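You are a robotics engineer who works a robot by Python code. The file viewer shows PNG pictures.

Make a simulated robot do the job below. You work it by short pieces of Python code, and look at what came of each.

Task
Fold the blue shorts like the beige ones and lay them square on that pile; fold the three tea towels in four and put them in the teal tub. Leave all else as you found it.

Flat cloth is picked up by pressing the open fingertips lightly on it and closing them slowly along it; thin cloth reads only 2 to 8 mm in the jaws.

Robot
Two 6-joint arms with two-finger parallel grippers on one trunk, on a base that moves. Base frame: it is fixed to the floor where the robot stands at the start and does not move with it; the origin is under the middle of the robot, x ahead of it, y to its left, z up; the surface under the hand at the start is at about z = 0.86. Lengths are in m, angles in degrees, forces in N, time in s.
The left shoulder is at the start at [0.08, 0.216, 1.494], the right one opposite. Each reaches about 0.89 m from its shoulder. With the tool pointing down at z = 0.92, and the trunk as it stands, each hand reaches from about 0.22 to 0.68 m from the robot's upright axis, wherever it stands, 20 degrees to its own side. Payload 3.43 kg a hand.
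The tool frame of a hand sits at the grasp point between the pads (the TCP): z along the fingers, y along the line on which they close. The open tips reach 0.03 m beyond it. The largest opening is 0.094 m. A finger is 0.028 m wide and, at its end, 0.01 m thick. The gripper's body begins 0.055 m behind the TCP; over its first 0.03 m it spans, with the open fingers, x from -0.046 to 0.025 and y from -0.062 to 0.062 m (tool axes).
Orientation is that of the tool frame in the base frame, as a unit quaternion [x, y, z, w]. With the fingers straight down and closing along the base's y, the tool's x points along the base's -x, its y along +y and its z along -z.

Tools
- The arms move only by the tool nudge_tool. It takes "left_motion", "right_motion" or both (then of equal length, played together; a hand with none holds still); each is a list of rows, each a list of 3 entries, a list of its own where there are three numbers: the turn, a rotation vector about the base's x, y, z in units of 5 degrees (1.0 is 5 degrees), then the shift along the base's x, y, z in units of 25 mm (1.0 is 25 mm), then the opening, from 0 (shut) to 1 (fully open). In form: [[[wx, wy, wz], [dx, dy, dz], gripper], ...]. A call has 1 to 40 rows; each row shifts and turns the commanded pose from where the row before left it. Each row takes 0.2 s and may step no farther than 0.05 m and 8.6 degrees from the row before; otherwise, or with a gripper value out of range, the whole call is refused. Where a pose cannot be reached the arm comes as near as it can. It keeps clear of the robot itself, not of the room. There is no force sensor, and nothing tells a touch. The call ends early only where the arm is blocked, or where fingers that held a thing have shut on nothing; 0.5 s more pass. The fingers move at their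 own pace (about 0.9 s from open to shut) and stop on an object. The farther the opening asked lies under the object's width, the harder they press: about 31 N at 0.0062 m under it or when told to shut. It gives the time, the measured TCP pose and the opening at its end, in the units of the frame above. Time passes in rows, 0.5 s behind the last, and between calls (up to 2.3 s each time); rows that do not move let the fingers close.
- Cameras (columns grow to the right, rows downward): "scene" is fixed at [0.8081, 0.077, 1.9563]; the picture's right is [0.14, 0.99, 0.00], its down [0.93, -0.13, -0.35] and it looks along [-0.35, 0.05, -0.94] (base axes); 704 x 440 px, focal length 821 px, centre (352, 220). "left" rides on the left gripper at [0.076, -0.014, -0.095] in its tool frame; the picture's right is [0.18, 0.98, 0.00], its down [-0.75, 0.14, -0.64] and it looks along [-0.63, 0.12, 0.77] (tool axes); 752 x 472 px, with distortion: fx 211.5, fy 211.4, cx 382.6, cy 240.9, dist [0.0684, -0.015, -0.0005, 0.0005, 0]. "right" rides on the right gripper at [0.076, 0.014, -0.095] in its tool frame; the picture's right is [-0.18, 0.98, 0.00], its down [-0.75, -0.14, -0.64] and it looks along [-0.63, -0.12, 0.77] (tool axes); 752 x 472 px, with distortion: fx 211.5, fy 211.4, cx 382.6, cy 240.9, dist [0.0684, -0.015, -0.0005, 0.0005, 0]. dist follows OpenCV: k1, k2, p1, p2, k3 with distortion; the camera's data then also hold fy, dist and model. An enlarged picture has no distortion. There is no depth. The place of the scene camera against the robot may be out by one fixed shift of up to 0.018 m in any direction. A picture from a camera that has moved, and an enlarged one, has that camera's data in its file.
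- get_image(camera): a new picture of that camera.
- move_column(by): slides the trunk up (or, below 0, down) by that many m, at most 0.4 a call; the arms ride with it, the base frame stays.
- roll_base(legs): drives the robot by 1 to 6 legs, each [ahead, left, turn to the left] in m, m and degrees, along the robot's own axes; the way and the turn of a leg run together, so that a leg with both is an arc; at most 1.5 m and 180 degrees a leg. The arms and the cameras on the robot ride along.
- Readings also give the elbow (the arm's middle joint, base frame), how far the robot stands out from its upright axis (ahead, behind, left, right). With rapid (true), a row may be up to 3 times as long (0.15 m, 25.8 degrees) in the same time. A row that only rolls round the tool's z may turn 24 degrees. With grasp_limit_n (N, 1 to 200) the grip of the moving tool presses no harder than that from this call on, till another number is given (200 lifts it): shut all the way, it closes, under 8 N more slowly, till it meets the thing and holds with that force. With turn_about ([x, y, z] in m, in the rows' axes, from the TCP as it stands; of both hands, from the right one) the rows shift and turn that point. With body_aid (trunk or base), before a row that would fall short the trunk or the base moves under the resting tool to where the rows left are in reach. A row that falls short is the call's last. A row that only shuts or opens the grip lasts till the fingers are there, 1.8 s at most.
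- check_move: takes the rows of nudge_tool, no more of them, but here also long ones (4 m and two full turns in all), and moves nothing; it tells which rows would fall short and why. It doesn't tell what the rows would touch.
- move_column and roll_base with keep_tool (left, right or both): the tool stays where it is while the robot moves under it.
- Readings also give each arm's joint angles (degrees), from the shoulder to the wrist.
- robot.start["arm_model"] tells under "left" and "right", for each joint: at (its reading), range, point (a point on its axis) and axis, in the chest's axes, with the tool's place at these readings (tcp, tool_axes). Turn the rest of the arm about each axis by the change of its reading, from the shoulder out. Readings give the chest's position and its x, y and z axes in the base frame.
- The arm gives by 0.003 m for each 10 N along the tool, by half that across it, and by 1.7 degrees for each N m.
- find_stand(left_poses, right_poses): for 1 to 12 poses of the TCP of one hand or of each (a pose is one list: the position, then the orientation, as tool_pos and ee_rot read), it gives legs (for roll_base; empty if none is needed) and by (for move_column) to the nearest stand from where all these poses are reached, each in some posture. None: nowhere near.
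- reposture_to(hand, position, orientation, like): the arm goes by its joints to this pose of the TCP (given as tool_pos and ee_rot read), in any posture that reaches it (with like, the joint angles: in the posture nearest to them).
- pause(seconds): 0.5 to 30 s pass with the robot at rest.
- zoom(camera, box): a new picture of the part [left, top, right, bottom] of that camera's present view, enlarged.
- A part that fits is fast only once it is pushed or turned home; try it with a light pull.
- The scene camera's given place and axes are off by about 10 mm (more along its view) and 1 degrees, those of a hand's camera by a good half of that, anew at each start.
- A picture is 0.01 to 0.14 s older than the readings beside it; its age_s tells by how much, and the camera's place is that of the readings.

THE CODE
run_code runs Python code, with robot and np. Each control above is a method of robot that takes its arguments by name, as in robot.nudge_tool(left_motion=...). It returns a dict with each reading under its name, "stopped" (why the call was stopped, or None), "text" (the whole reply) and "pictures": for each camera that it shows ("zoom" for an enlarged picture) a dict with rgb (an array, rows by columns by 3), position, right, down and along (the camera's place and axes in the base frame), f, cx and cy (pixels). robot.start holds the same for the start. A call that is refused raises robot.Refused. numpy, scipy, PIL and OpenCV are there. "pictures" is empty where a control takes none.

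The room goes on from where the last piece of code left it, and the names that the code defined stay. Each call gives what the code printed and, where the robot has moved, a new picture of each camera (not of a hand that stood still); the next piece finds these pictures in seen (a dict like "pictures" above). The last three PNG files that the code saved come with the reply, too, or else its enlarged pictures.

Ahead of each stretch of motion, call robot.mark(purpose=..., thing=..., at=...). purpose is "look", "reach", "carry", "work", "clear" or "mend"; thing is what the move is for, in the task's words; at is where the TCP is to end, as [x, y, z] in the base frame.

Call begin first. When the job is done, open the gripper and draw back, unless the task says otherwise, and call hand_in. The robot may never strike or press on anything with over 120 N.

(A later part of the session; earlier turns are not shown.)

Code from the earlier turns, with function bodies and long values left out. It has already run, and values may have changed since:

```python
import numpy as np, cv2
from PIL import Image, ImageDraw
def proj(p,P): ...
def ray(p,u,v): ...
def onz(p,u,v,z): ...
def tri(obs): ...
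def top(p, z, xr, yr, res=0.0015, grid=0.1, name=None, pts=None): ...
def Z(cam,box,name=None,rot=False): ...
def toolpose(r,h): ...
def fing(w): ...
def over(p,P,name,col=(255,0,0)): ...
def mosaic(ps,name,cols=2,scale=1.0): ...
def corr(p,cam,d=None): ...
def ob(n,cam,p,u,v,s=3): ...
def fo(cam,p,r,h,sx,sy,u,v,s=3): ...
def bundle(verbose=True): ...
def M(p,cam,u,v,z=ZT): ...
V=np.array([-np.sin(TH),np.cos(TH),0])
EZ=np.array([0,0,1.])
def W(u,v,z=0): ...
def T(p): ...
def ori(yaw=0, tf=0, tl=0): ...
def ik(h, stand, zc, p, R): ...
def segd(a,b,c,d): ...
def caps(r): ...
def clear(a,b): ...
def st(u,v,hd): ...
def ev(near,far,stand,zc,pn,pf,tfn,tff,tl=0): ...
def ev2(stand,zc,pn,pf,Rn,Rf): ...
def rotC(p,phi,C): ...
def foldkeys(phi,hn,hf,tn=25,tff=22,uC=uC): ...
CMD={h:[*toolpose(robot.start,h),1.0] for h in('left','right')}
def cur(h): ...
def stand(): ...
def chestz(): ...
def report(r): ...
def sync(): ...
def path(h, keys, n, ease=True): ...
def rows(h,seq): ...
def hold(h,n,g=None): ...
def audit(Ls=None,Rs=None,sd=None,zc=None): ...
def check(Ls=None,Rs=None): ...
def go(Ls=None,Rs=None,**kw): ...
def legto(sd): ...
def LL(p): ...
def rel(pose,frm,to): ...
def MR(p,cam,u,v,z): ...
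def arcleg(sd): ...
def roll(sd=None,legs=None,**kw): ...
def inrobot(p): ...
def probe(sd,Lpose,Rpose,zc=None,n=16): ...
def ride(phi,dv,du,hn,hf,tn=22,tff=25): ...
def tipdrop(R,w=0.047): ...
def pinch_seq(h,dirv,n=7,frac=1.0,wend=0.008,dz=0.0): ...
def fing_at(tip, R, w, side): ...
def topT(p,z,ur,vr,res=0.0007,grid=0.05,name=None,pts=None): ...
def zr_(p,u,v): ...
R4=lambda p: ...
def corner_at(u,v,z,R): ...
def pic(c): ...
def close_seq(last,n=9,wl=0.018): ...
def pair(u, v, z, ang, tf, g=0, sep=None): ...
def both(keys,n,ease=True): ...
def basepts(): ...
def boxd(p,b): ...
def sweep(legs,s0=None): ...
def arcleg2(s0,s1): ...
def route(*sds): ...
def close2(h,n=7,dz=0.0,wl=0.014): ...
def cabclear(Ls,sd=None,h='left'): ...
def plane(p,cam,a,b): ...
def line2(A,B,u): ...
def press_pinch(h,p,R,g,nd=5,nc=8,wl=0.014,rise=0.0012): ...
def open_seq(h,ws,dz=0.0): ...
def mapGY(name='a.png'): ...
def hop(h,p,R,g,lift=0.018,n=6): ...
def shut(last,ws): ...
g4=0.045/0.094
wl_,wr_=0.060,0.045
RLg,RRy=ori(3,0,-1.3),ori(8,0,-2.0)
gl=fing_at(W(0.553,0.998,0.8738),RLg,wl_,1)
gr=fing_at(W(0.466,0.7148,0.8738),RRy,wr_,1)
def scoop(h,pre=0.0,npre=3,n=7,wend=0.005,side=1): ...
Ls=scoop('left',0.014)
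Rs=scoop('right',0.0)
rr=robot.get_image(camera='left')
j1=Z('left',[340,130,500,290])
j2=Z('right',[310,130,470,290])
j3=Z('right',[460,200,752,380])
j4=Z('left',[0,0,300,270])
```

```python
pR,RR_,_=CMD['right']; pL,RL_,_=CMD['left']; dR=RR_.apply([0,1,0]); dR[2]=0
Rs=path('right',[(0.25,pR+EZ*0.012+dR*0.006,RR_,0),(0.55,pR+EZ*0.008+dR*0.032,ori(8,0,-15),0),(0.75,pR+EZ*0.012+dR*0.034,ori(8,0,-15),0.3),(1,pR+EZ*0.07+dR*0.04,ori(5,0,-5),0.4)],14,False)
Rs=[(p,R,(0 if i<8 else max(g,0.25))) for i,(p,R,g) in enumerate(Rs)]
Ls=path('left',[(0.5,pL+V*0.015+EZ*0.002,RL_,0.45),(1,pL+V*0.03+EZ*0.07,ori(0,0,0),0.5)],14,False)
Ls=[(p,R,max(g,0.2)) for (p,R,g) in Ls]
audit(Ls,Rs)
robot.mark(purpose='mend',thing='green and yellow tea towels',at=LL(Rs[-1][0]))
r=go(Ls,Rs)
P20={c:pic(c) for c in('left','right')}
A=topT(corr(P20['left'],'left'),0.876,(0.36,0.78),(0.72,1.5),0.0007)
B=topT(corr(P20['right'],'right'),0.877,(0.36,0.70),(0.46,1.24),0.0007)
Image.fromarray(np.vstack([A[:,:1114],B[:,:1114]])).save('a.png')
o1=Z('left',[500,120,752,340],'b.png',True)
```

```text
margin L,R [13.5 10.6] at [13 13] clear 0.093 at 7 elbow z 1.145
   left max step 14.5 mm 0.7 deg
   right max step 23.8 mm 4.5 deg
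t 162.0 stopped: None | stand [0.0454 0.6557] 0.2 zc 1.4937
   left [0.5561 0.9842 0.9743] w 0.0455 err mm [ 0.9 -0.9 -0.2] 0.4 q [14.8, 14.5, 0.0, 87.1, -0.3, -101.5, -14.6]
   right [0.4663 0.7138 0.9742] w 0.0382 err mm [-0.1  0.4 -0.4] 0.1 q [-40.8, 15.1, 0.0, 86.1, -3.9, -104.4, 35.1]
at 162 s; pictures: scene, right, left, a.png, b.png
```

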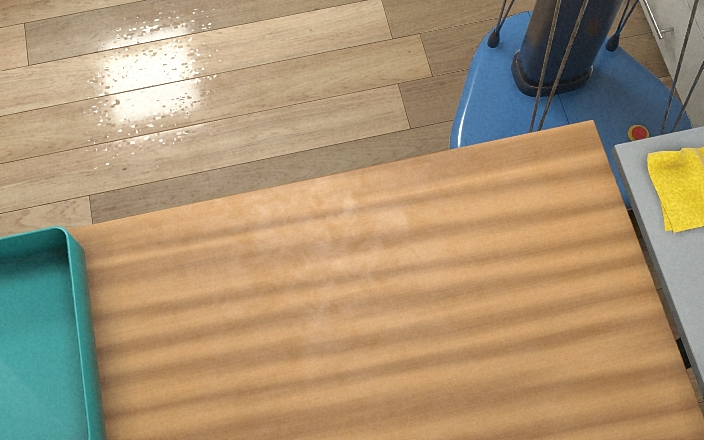

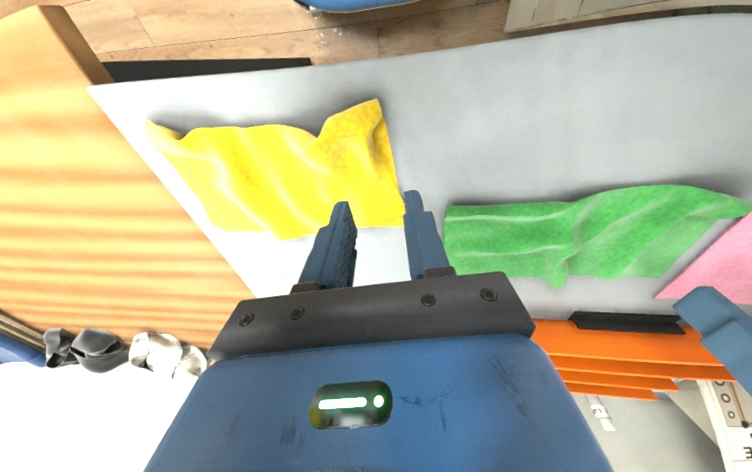

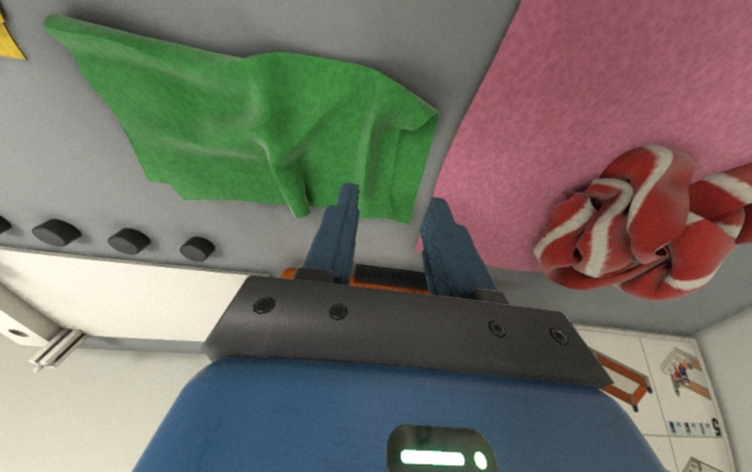

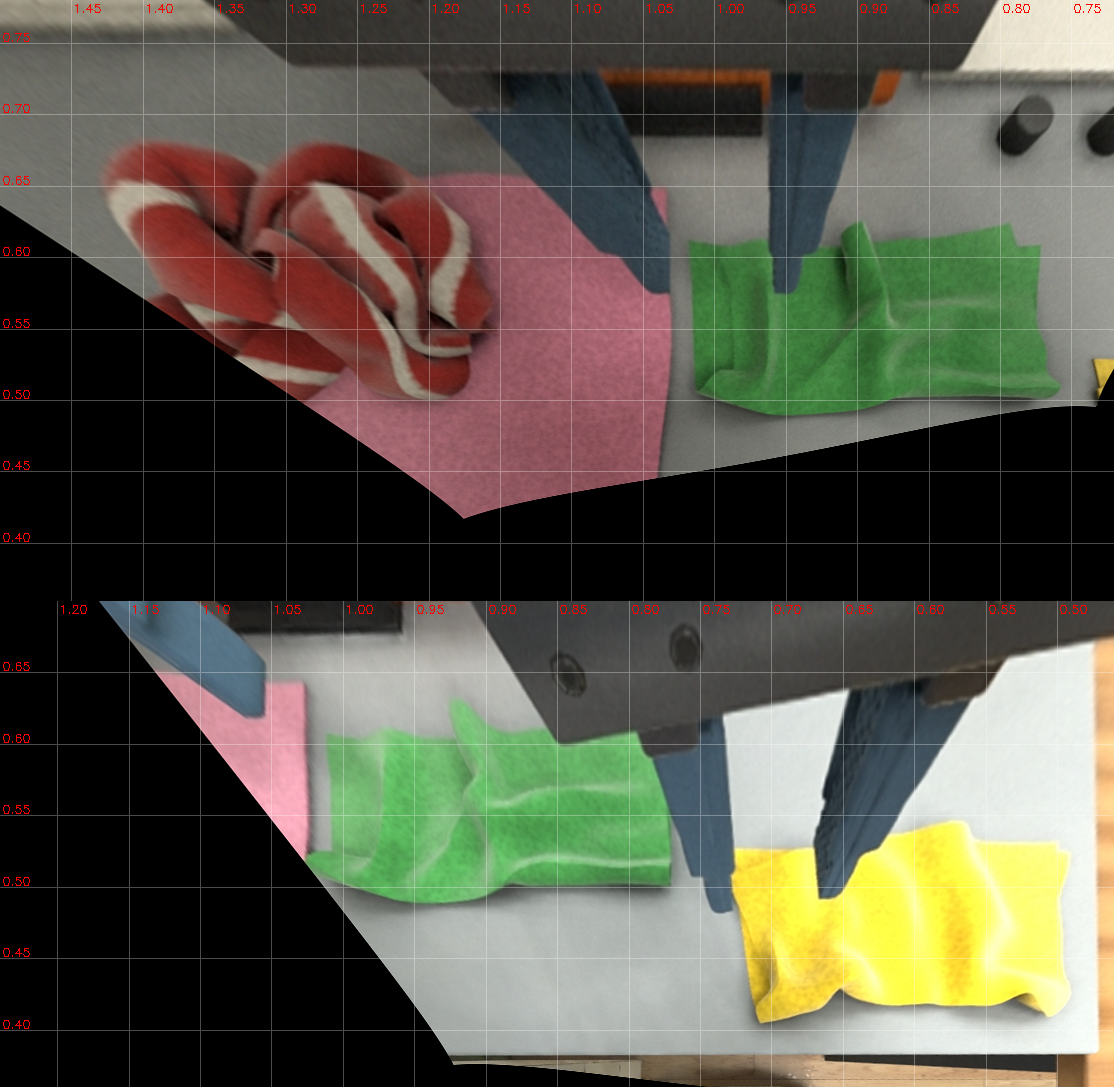

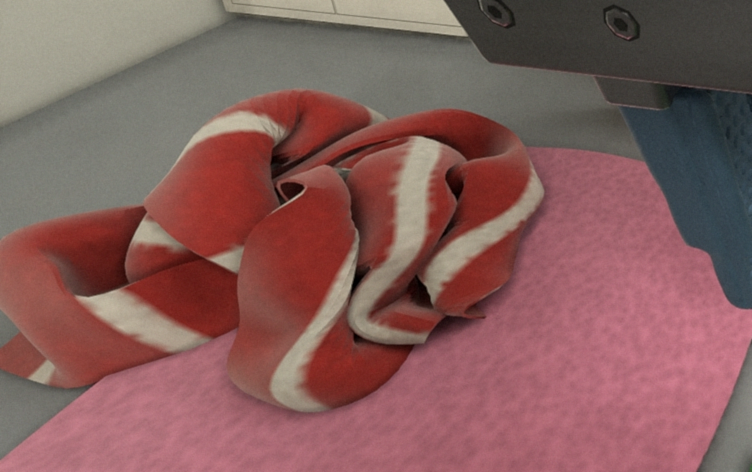

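```python
j1=Z('right',[130,90,430,260],'a.png',True); j2=Z('scene',[624,140,704,245],'b.png')
topT(corr(j1,'right'),0.877,(0.38,0.58),(0.47,0.76),0.0003,grid=0.02,name='c.png');
```

```text
at 162 s; pictures: a.png, b.png, c.png
```

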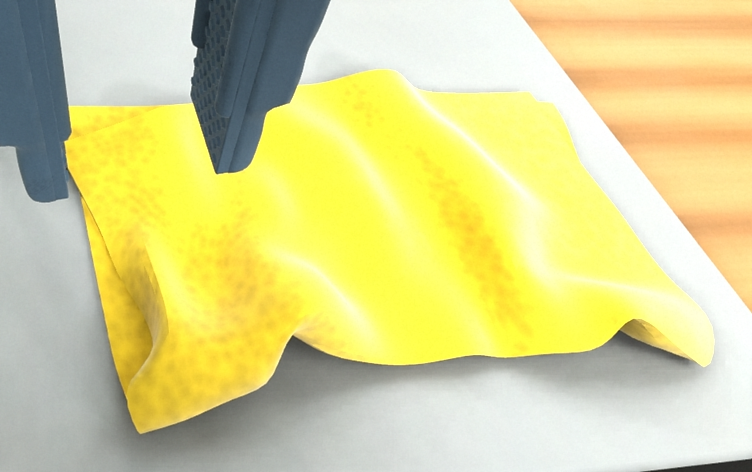

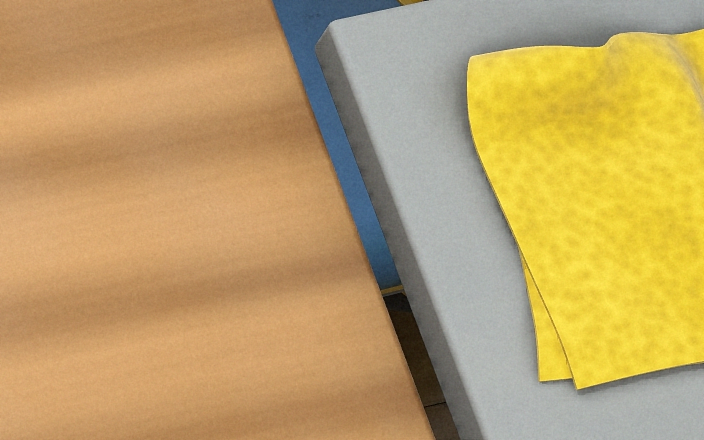

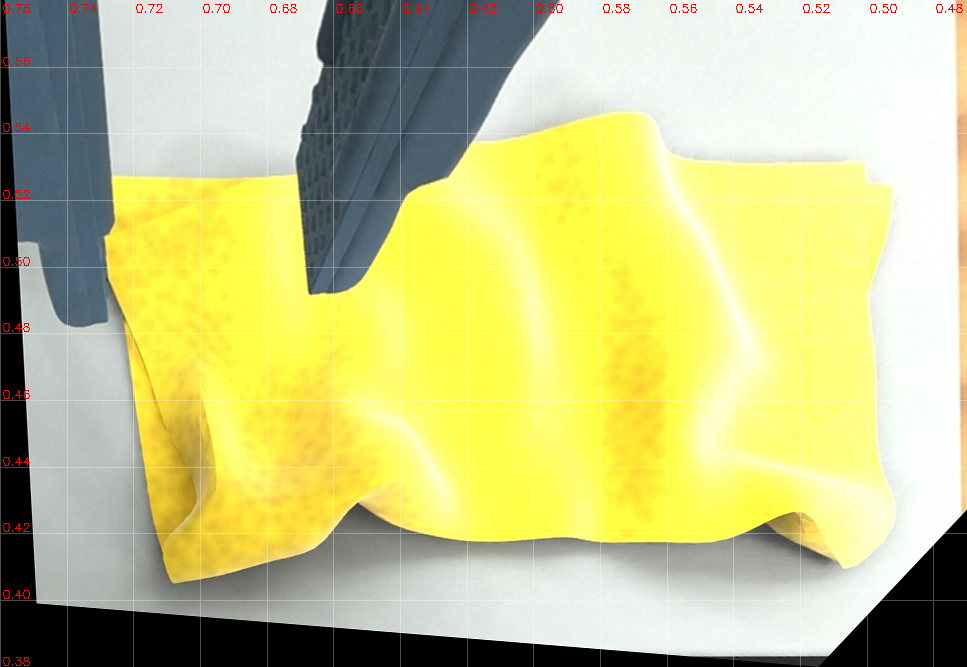

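```python
sync()
w5=0.038; g5=w5/0.094
RLy,RRy=ori(-72,0,0),ori(90,0,0)
# far finger: tool +y for yaw -90, tool -y for yaw +90
print(T(RLy.apply([0,1,0])),T(RRy.apply([0,-1,0])))
gl=fing_at(W(0.513,0.705,0.874),RLy,w5,1); gr=fing_at(W(0.526,0.526,0.874),RRy,w5,-1)
Ls=path('left',[(0.45,W(0.52,0.82,0.975),ori(-40,0,0),g5),(0.8,gl+[0,0,0.035],RLy,g5),(1,gl,RLy,g5)],18)
Rs=path('right',[(0.45,W(0.49,0.575,0.975),ori(50,0,0),g5),(0.8,gr+[0,0,0.035],RRy,g5),(1,gr,RRy,g5)],18)
audit(Ls,Rs)
robot.mark(purpose='mend',thing='yellow tea towel',at=LL(gl))
r=go(Ls,Rs)
j1=Z('left',[280,110,520,290]); j2=Z('right',[260,110,500,290]); mosaic([j1,j2],'b.png')
```

```text
[0.9511 0.309  0.    ] [ 1. -0.  0.]
margin L,R [11.  10.6] at [7 1] clear 0.074 at 13 elbow z 1.136
   left max step 32.3 mm 8.2 deg
   right max step 19.4 mm 10.2 deg
Traceback (most recent call last):
  File "code84", line 12, in <module>
    r=go(Ls,Rs)
  File "code17", line 69, in go
    r=robot.nudge_tool(**kw)
Refused: row 10 steps farther than a row can; nothing moved
at 162 s; pictures: scene
```

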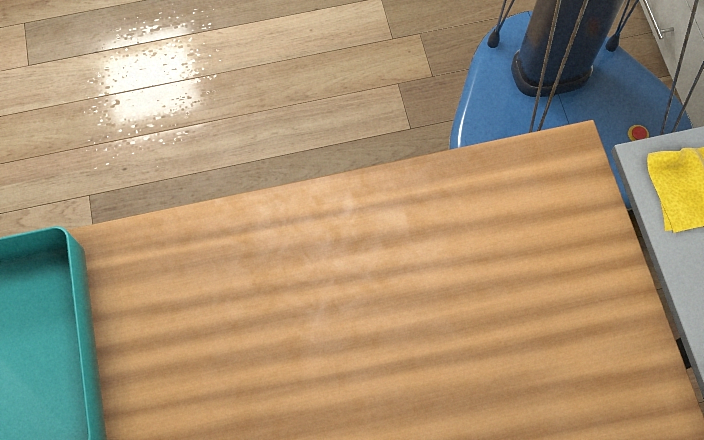

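```python
Ls=path('left',[(0.45,W(0.52,0.82,0.975),ori(-40,0,0),g5),(0.8,gl+[0,0,0.035],RLy,g5),(1,gl,RLy,g5)],23)
Rs=path('right',[(0.45,W(0.49,0.575,0.975),ori(52,0,0),g5),(0.8,gr+[0,0,0.035],RRy,g5),(1,gr,RRy,g5)],23)
audit(Ls,Rs)
robot.mark(purpose='mend',thing='yellow tea towel',at=LL(gl))
r=go(Ls,Rs)
j1=Z('left',[280,110,520,290]); j2=Z('right',[260,110,500,290]); mosaic([j1,j2],'b.png')
```

```text
margin L,R [11.  10.6] at [10  1] clear 0.074 at 17 elbow z 1.136
   left max step 25.7 mm 6.5 deg
   right max step 15.2 mm 7.8 deg
t 167.1 stopped: None | stand [0.0453 0.6557] 0.2 zc 1.494
   left [0.4943 0.6986 0.9076] w 0.0369 err mm [-0.5 -0.6  3.6] 0.4 q [-25.0, 8.1, 0.0, 83.5, -0.2, -91.5, -47.3]
   right [0.5065 0.5256 0.9075] w 0.038 err mm [-0.5 -0.5  3.5] 0.2 q [-12.9, 5.5, 0.0, 86.7, 0.0, -92.2, -76.8]
at 167 s; pictures: scene, right, left, b.png
```

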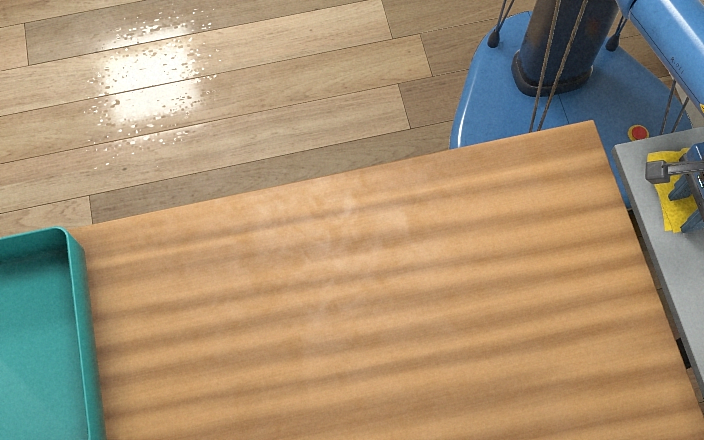

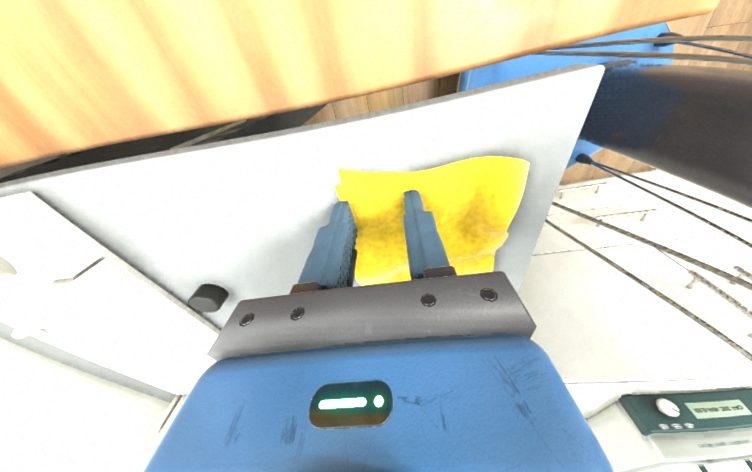

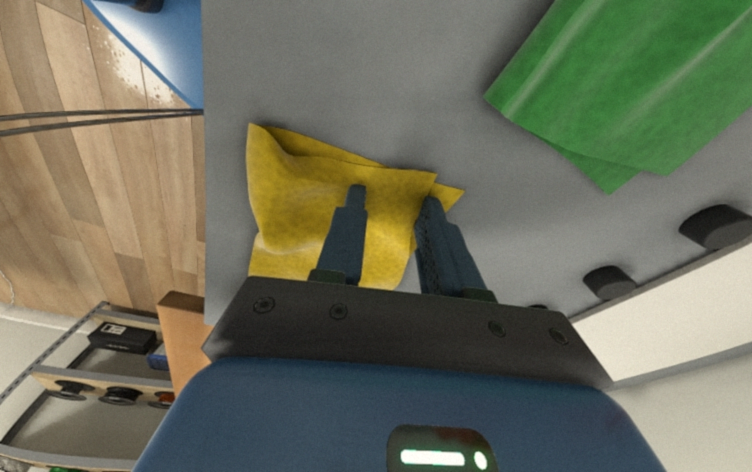

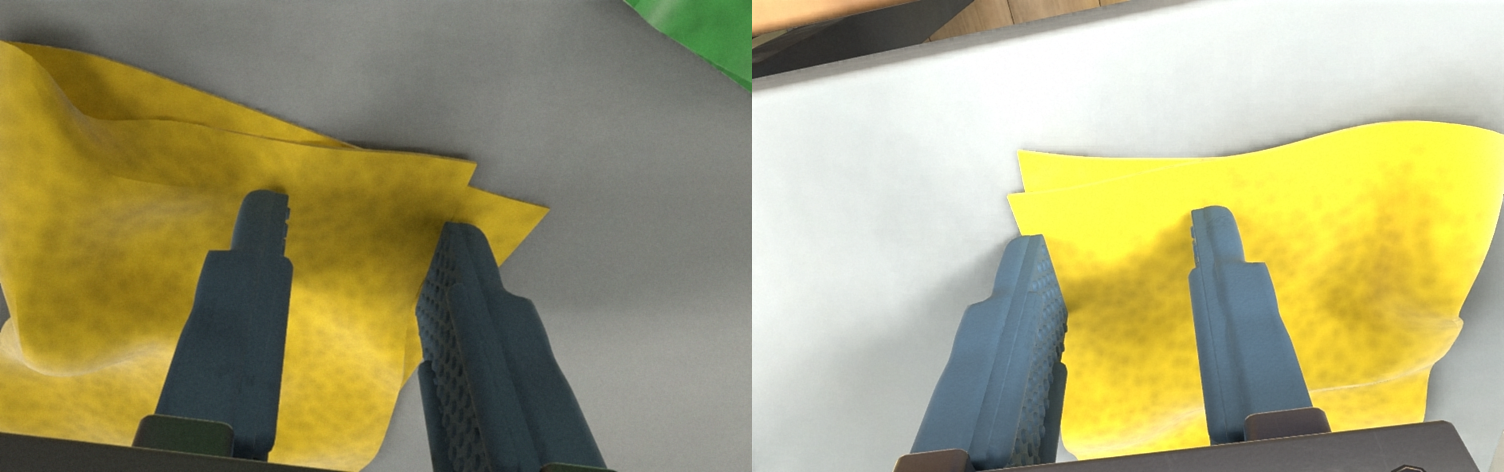

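```python
ws=[0.030,0.022,0.014,0]
r=go(shut(CMD['left'],ws),shut(CMD['right'],ws))
j1=Z('left',[280,110,520,290]); j2=Z('right',[260,110,500,290]); mosaic([j1,j2],'b.png')
```

```text
t 174.5 stopped: None | stand [0.0454 0.6557] 0.2 zc 1.4938
   left [0.4943 0.6988 0.9077] w 0.0044 err mm [-0.5 -0.4  3.7] 0.1 q [-24.8, 8.1, 0.0, 83.5, 0.1, -91.5, -47.3]
   right [0.5068 0.5262 0.9075] w 0.0031 err mm [-0.3  0.1  3.5] 0.2 q [-13.1, 5.6, 0.0, 86.6, -0.1, -92.3, -76.7]
at 175 s; pictures: scene, right, left, b.png
```

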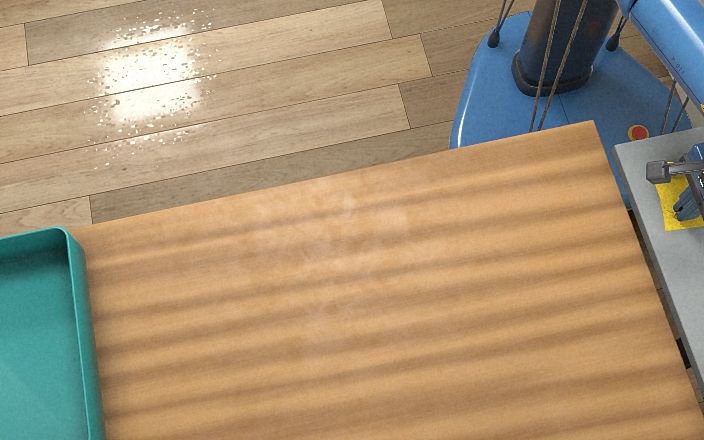

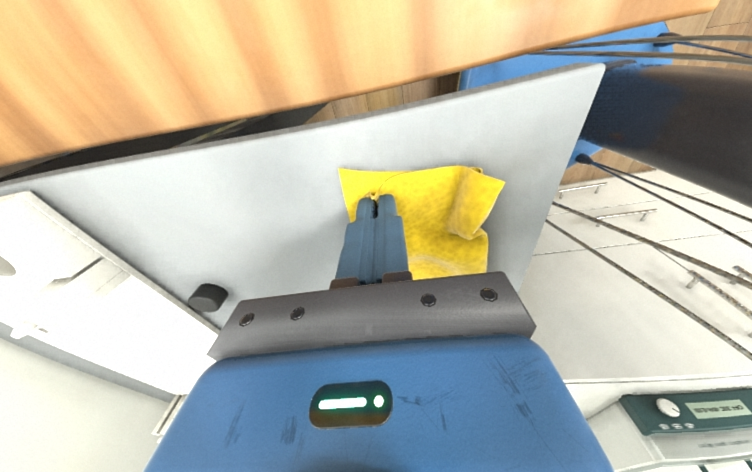

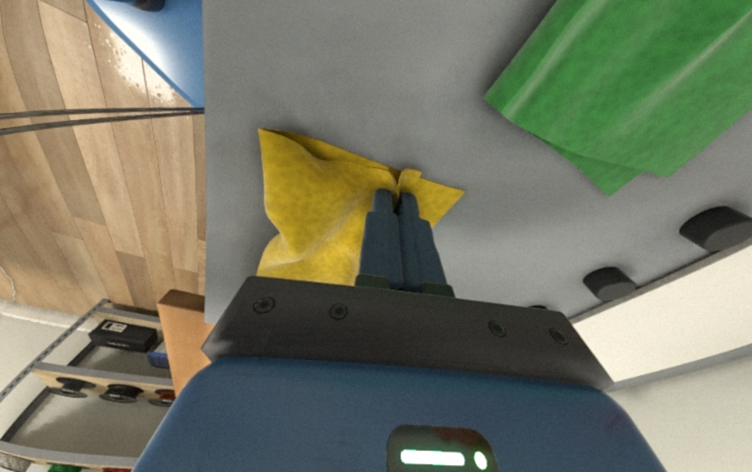

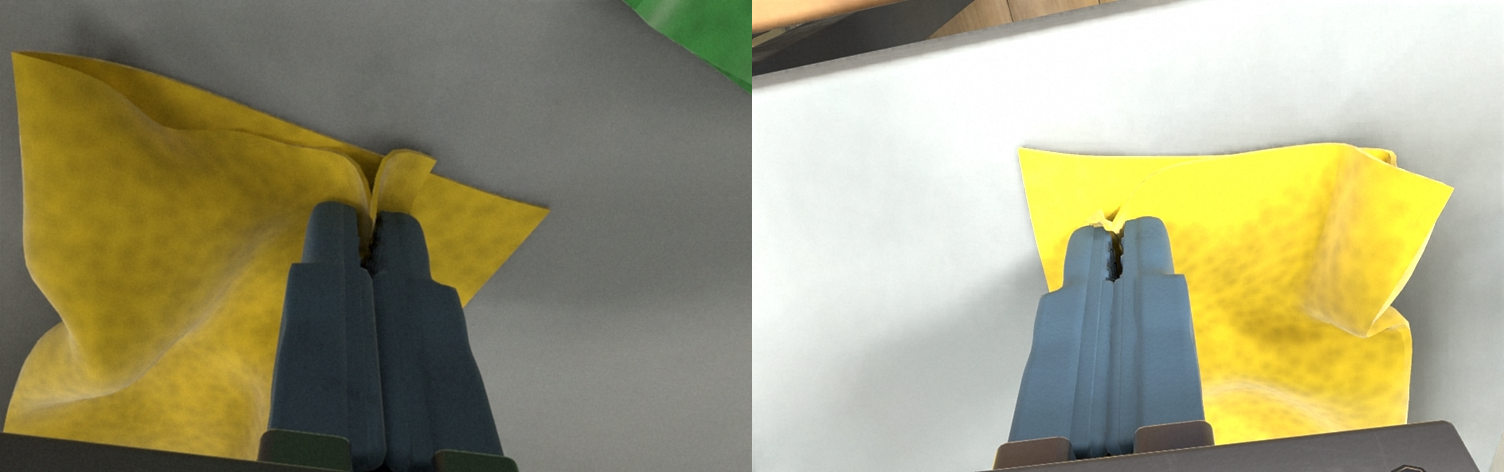

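```python
SEP=0.194
Ls,Rs=both([(0.3,0.495,0.612,0.94,1,3,0,0.180),(0.65,0.52,0.612,1.04,0,16,0,0.192),(1,0.58,0.612,1.118,0,28,0,0.194)],16)
audit(Ls,Rs)
robot.mark(purpose='carry',thing='yellow tea towel',at=LL(Ls[-1][0]))
r=go(Ls,Rs)
j1=Z('left',[230,40,530,270]); j2=Z('right',[260,40,560,270]); mosaic([j1,j2],'b.png')
```

```text
margin L,R [9.  9.1] at [10 11] clear 0.074 at 0 elbow z 1.132
   left max step 23.9 mm 4.0 deg
   right max step 23.7 mm 3.4 deg
t 178.2 stopped: None | stand [0.0454 0.6557] 0.2 zc 1.4937
   left [0.5659 0.7073 1.1453] w 0.0023 err mm [ 0.2 -1.7  0.8] 0.3 q [-25.1, 12.3, 0.0, 118.4, -11.5, -104.5, -70.7]
   right [0.5651 0.5162 1.1445] w 0.0029 err mm [-1.   1.1  0. ] 0.3 q [-12.8, 8.4, 0.0, 123.7, -6.0, -104.6, -80.1]
at 180 s; pictures: scene, right, left, b.png
```

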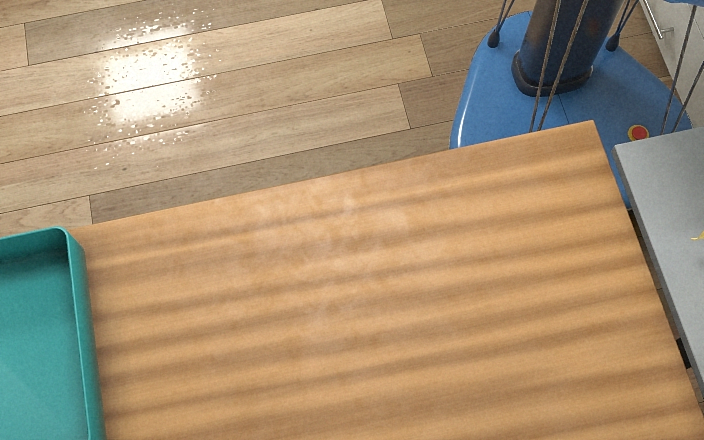

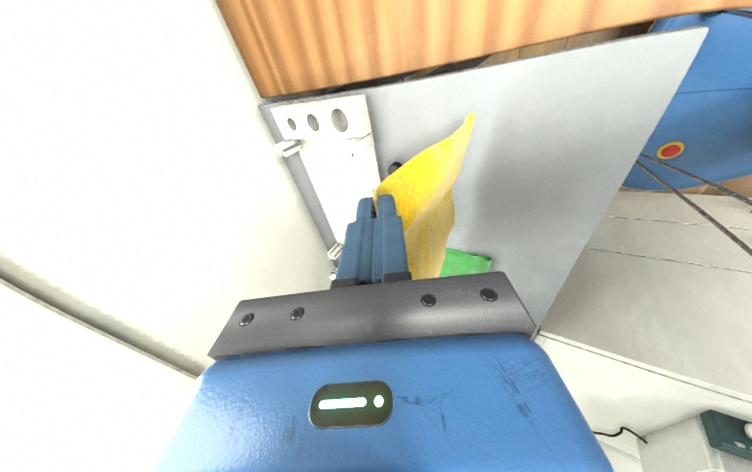

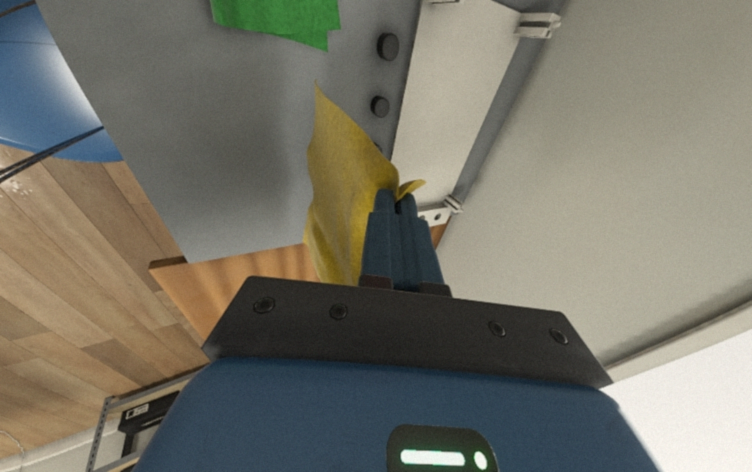

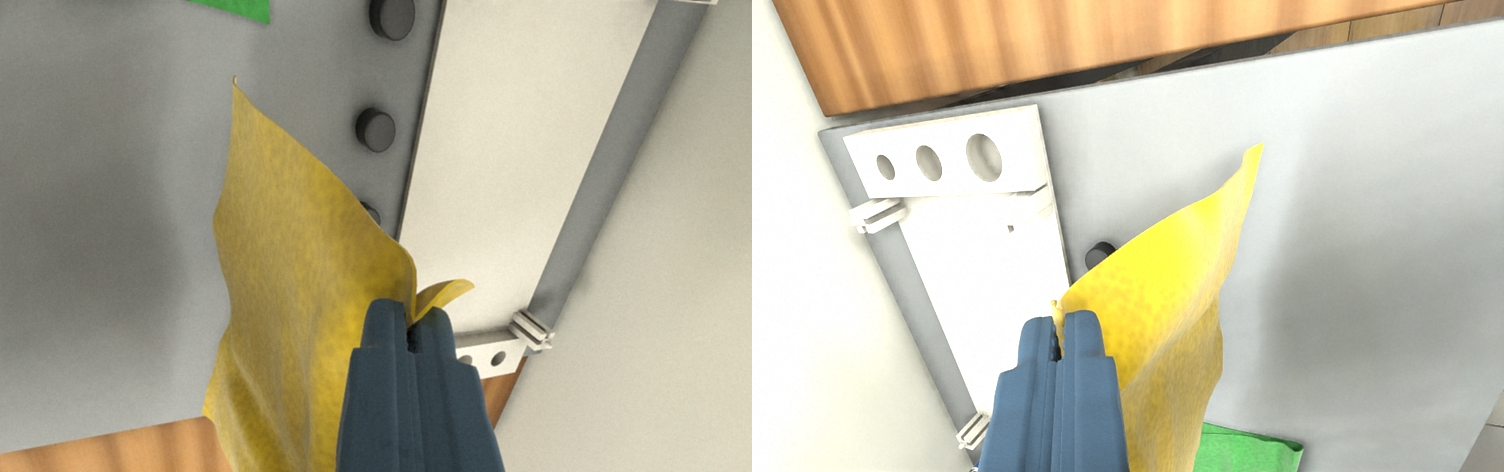

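```python
SD4=st(0.06,-0.15,0)
lg=route(SD4); print(sweep(lg))
robot.mark(purpose='carry',thing='yellow tea towel',at=LL(W(0.58,-0.1,1.14)))
r=roll(legs=lg)
```

```text
{'legR': 0.112, 'legL': 0.068, 'cab': 0.099}
legs [[0.013, -0.806, -0.2]]
t 185.8 stopped: None | stand [ 0.067  -0.1552] 0.1 zc 1.4937
   left [ 0.5819 -0.1006  1.1448] w 0.0023 err mm [0. 0. 0.] 0.0 q [-25.2, 12.3, 0.0, 118.3, -11.6, -104.4, -70.6]
   right [ 0.5814 -0.2917  1.1448] w 0.0029 err mm [0. 0. 0.] 0.0 q [-12.5, 8.3, 0.0, 123.7, -5.6, -104.4, -80.3]
at 186 s; pictures: scene, right, left
```

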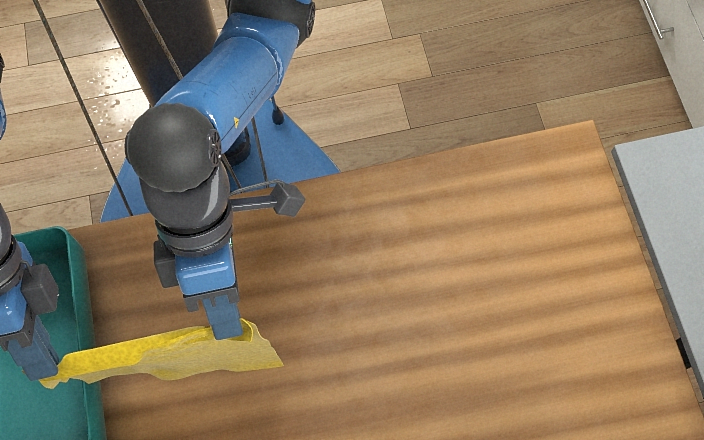

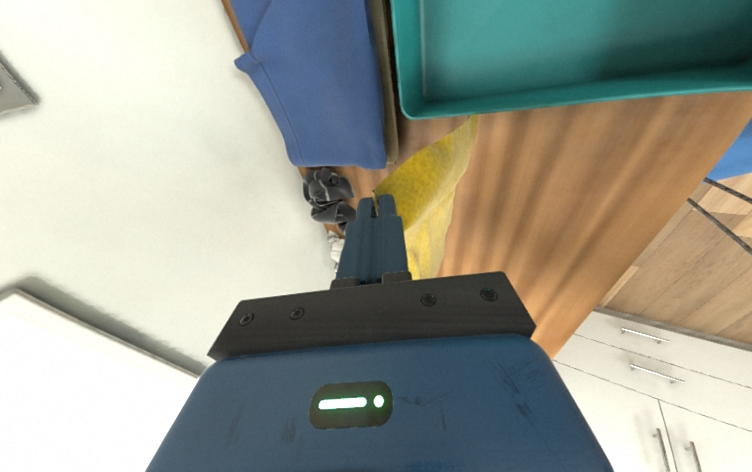

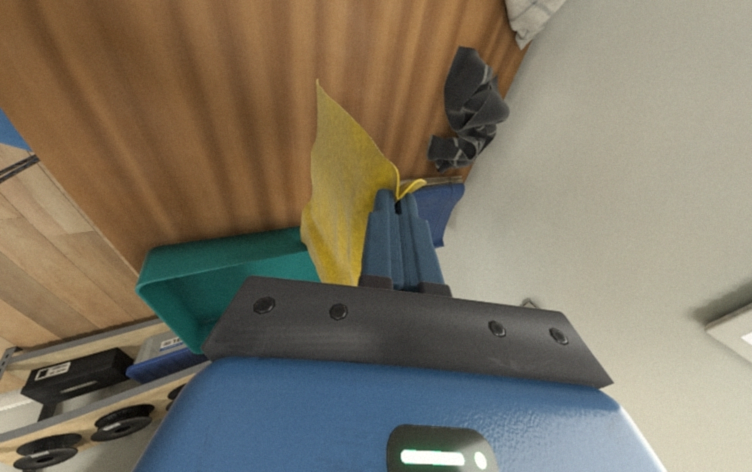

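```python
SEP=0.189; vc=-0.09
Ls,Rs=both([(0.28,0.67,vc-0.02,1.112,0,28),(0.37,0.70,vc,1.10,0,28),(0.45,0.69,vc,1.075,0,29),(0.56,0.645,vc,1.045,0,30),(0.9,0.485,vc,0.895,0,36),(1,0.45,vc,0.872,0,38)],30,False)
audit(Ls,Rs); t=robot.check_move(left_motion=rows('left',Ls),right_motion=rows('right',Rs))['text']; print(t[:300])
if t.startswith('every'):
    robot.mark(purpose='carry',thing='yellow tea towel',at=LL(Ls[-1][0]))
    r=go(Ls,Rs)
    j1=Z('left',[300,100,600,290]); j2=Z('right',[180,100,480,290]); mosaic([j1,j2],'a.png')
```

```text
margin L,R [10.9 10.8] at [0 0] clear 0.089 at 8 elbow z 1.13
   left max step 24.1 mm 0.7 deg
   right max step 24.1 mm 0.7 deg
every row is in reach
t 193.9 stopped: None | stand [ 0.067  -0.1552] 0.1 zc 1.4937
   left [0.4317 0.005  0.8965] w 0.0023 err mm [0.2 0.5 0.9] 0.2 q [-19.1, -27.1, 0.0, 106.2, -16.7, -43.6, -62.8]
   right [ 0.432  -0.183   0.8967] w 0.0029 err mm [0.3 1.5 1.1] 0.3 q [-48.8, -15.8, 0.0, 98.5, -32.5, -59.8, -30.3]
at 194 s; pictures: scene, right, left, a.png
```

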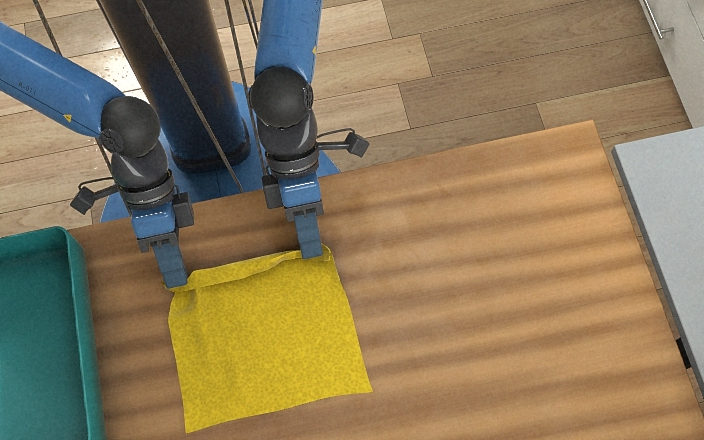

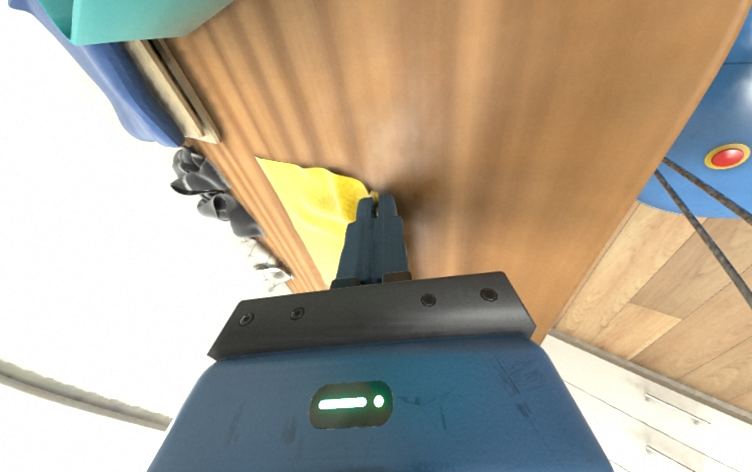

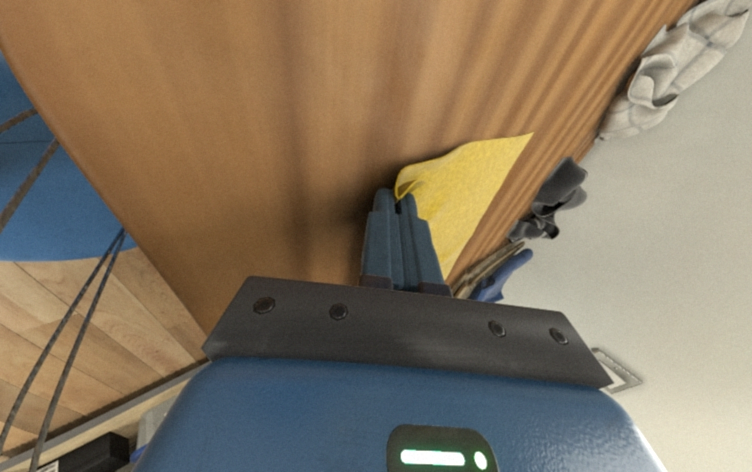

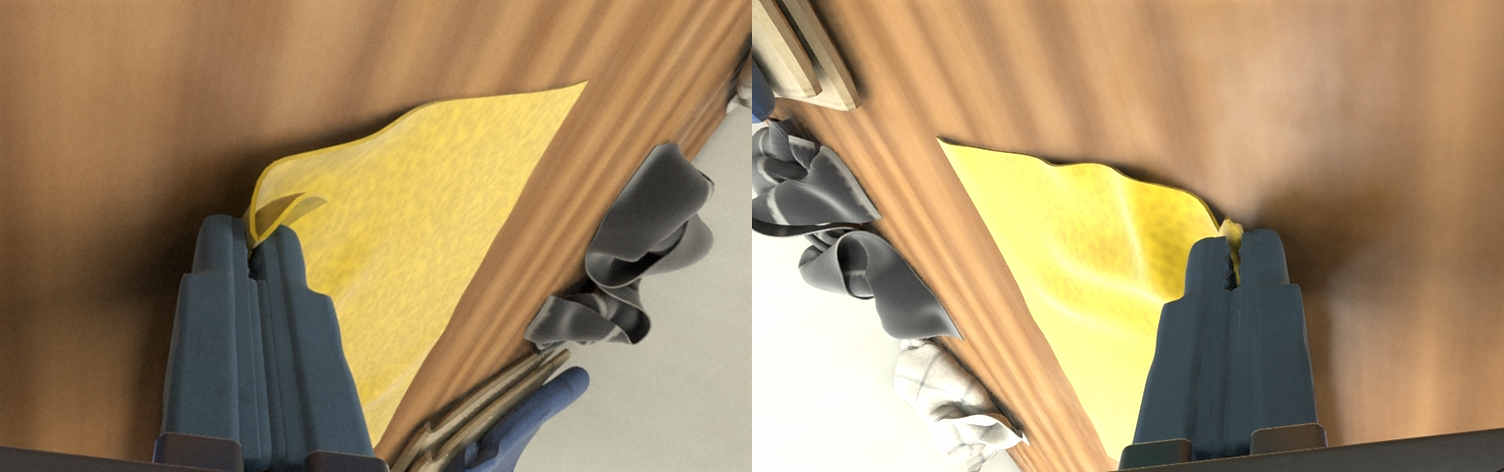

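```python
print(CMD, SEP)
ps=pic('scene')
topT(ps,0.862,(0.33,0.72),(-0.56,0.25),0.001,0.05,'a.png')
```

```text
{'left': [array([0.42903151, 0.04658849, 0.89564032]), Rotation.from_matrix(array([[-9.75828998e-02,  7.84249893e-01,  6.12723169e-01],
                            [ 9.95227400e-01,  7.68963744e-02,  6.00780320e-02],
                            [-1.11022302e-16,  6.15661475e-01, -7.88010754e-01]])), 0.0], 'right': [array([ 0.44747468, -0.14150949,  0.89564032]), Rotation.from_matrix(array([[ 9.75828998e-02, -7.84249893e-01,  6.12723169e-01],
                            [-9.95227400e-01, -7.68963744e-02,  6.00780320e-02],
                            [-5.55111512e-17, -6.15661475e-01, -7.88010754e-01]])), 0.0]} 0.189
at 194 s; pictures: a.png
```

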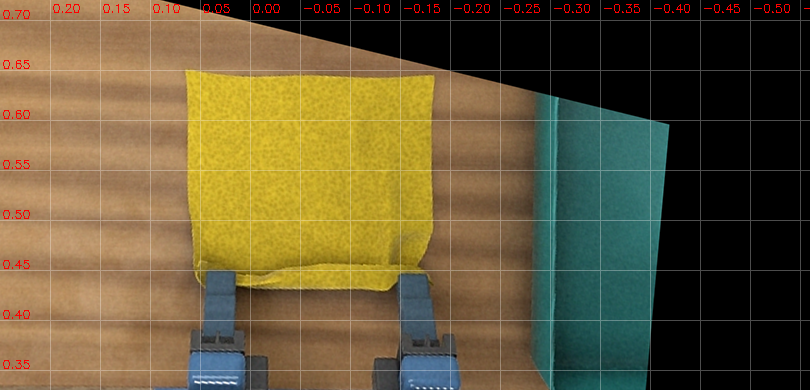

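```python
ps=corr(pic('scene'),'scene')
topT(ps,0.865,(0.36,0.70),(-0.28,0.10),0.0005,0.05,'a.png')
pl=pic('left'); pr=pic('right')
Image.fromarray(pl['rgb']).save('b.png'); Image.fromarray(pr['rgb']).save('c.png')
```

```text
at 194 s; pictures: a.png, b.png, c.png
```

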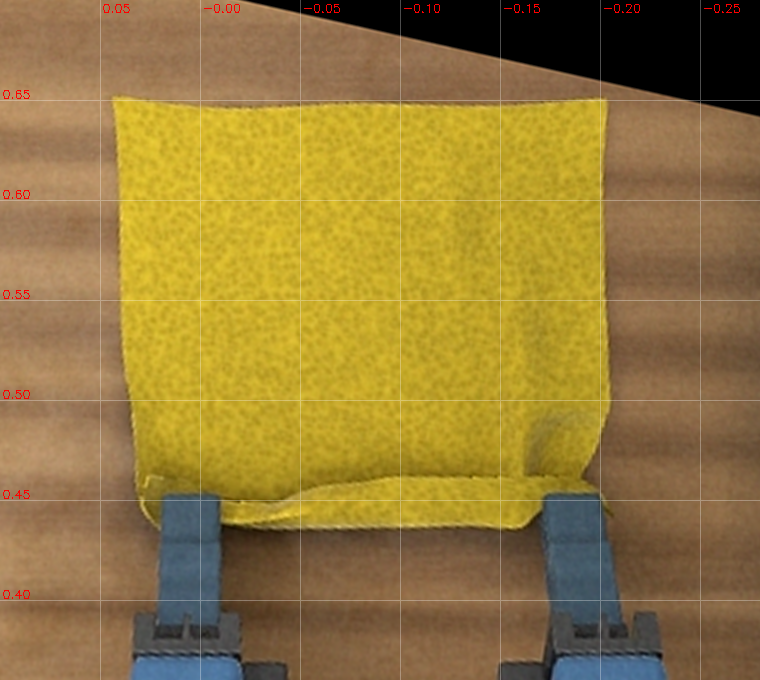

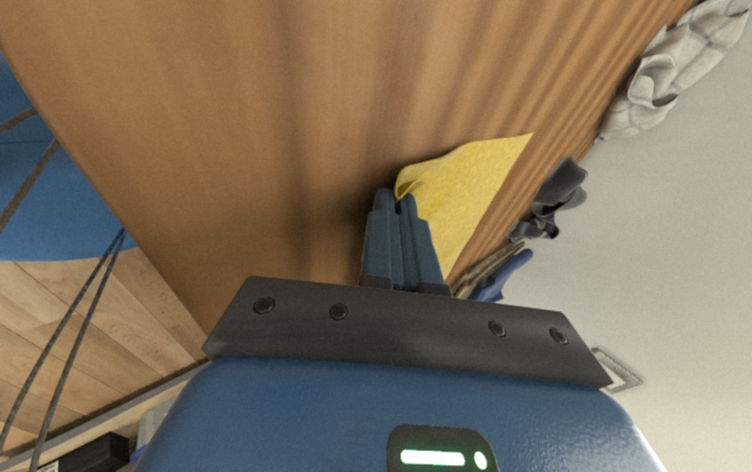

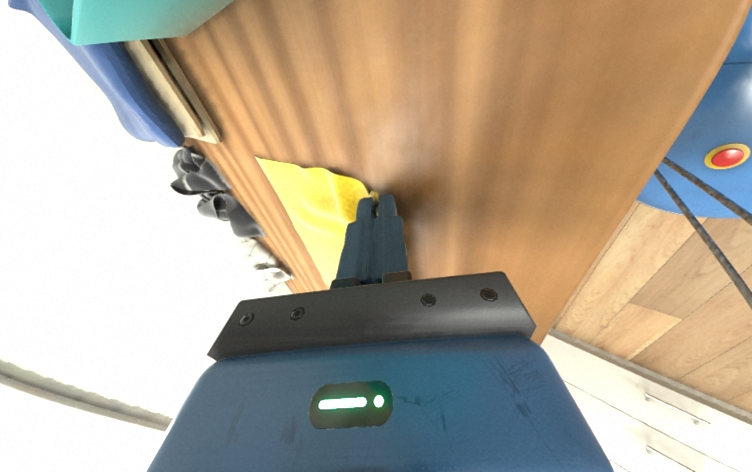

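```python
a=Z('left',[330,120,490,230]); b=Z('right',[290,130,450,240])
mosaic([a,b],'a.png')
c=Z('scene',[330,150,650,350],'b.png',rot=True)
print(a['rgb'].shape)
```

```text
(472, 752, 3)
at 194 s; pictures: a.png, b.png
```

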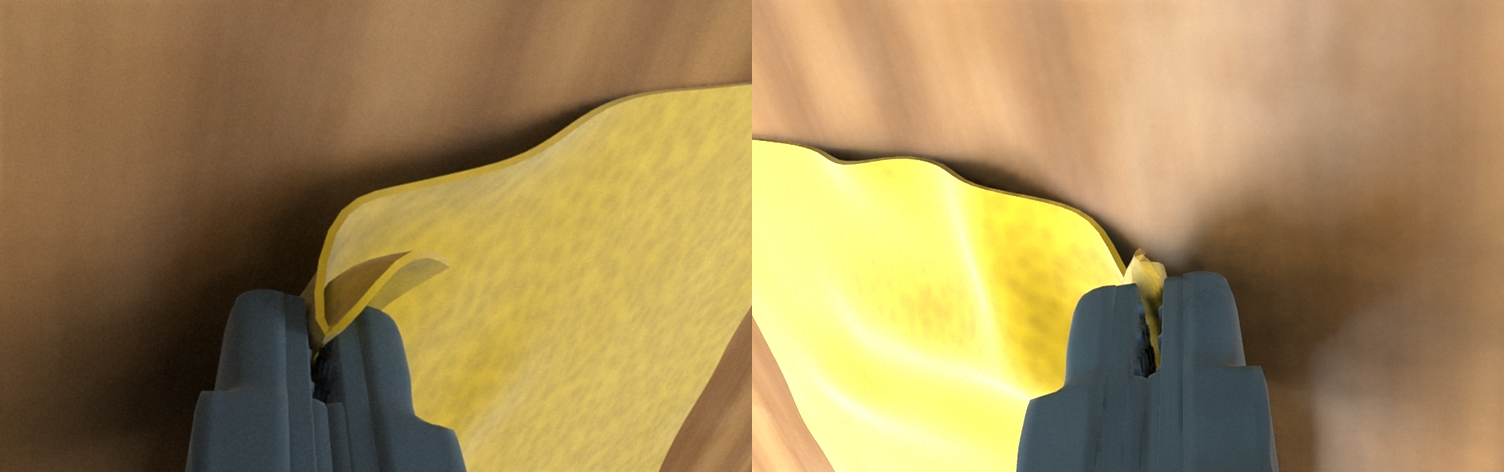

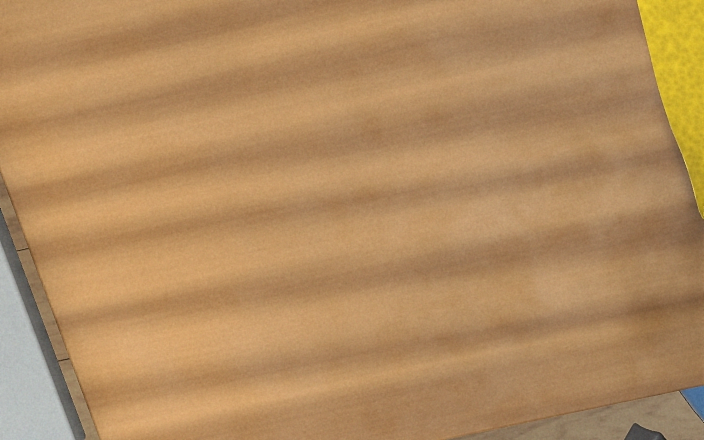

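```python
g4=0.04/0.094
Ls,Rs=both([(0.14,0.45,-0.09,0.875,0,32,0.022/0.094),(0.42,0.451,-0.09,0.869,0,6,g4),(0.52,0.446,-0.09,0.8642,0,0,g4),(0.86,0.380,-0.09,0.8642,0,0,g4),(1,0.372,-0.09,0.888,0,0,g4)],18,False)
audit(Ls,Rs)
print([round(p[2]-tipdrop(R,g*0.094),4) for p,R,g in Ls])
check(Ls,Rs)
```

```text
margin L,R [21.4 19.7] at [17 17] clear 0.089 at 3 elbow z 1.13
   left max step 14.6 mm 5.9 deg
   right max step 14.6 mm 5.9 deg
[np.float64(0.8685), np.float64(0.8675), np.float64(0.866), np.float64(0.8652), np.float64(0.8649), np.float64(0.8652), np.float64(0.866), np.float64(0.8663), np.float64(0.8645), np.float64(0.8642), np.float64(0.8642), np.float64(0.8642), np.float64(0.8642), np.float64(0.8642), np.float64(0.8642), np.float64(0.8658), np.float64(0.8753), np.float64(0.888)]
every row is in reach
at 194 s; pictures: scene
```

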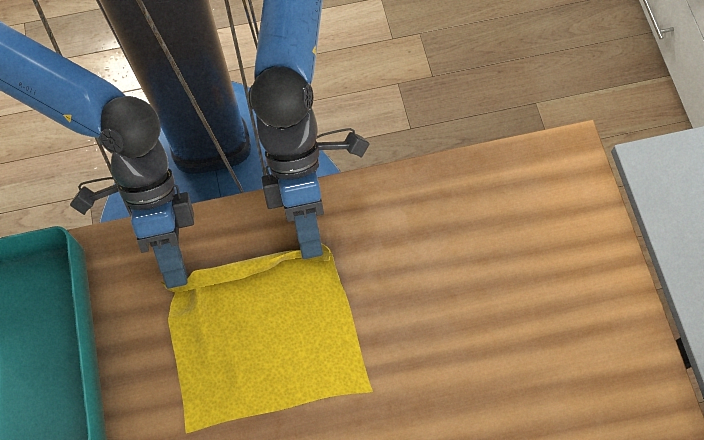

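```python
robot.mark(purpose='work',thing='yellow tea towel',at=LL(Ls[-1][0]))
r=go(Ls,Rs)
ps=corr(pic('scene'),'scene')
topT(ps,0.863,(0.34,0.70),(-0.28,0.10),0.0005,0.05,'a.png')
```

```text
t 198.1 stopped: None | stand [ 0.067  -0.1552] 0.1 zc 1.4937
   left [0.3717 0.005  0.9178] w 0.0411 err mm [-0.4  0.4 -0.2] 0.2 q [-13.9, -19.1, 0.0, 112.8, 0.0, -93.6, -76.4]
   right [ 0.371  -0.184   0.9181] w 0.0408 err mm [-1.   0.4  0.1] 0.2 q [-39.2, -9.9, 0.0, 105.3, -0.2, -95.2, -50.6]
at 198 s; pictures: scene, right, left, a.png
```

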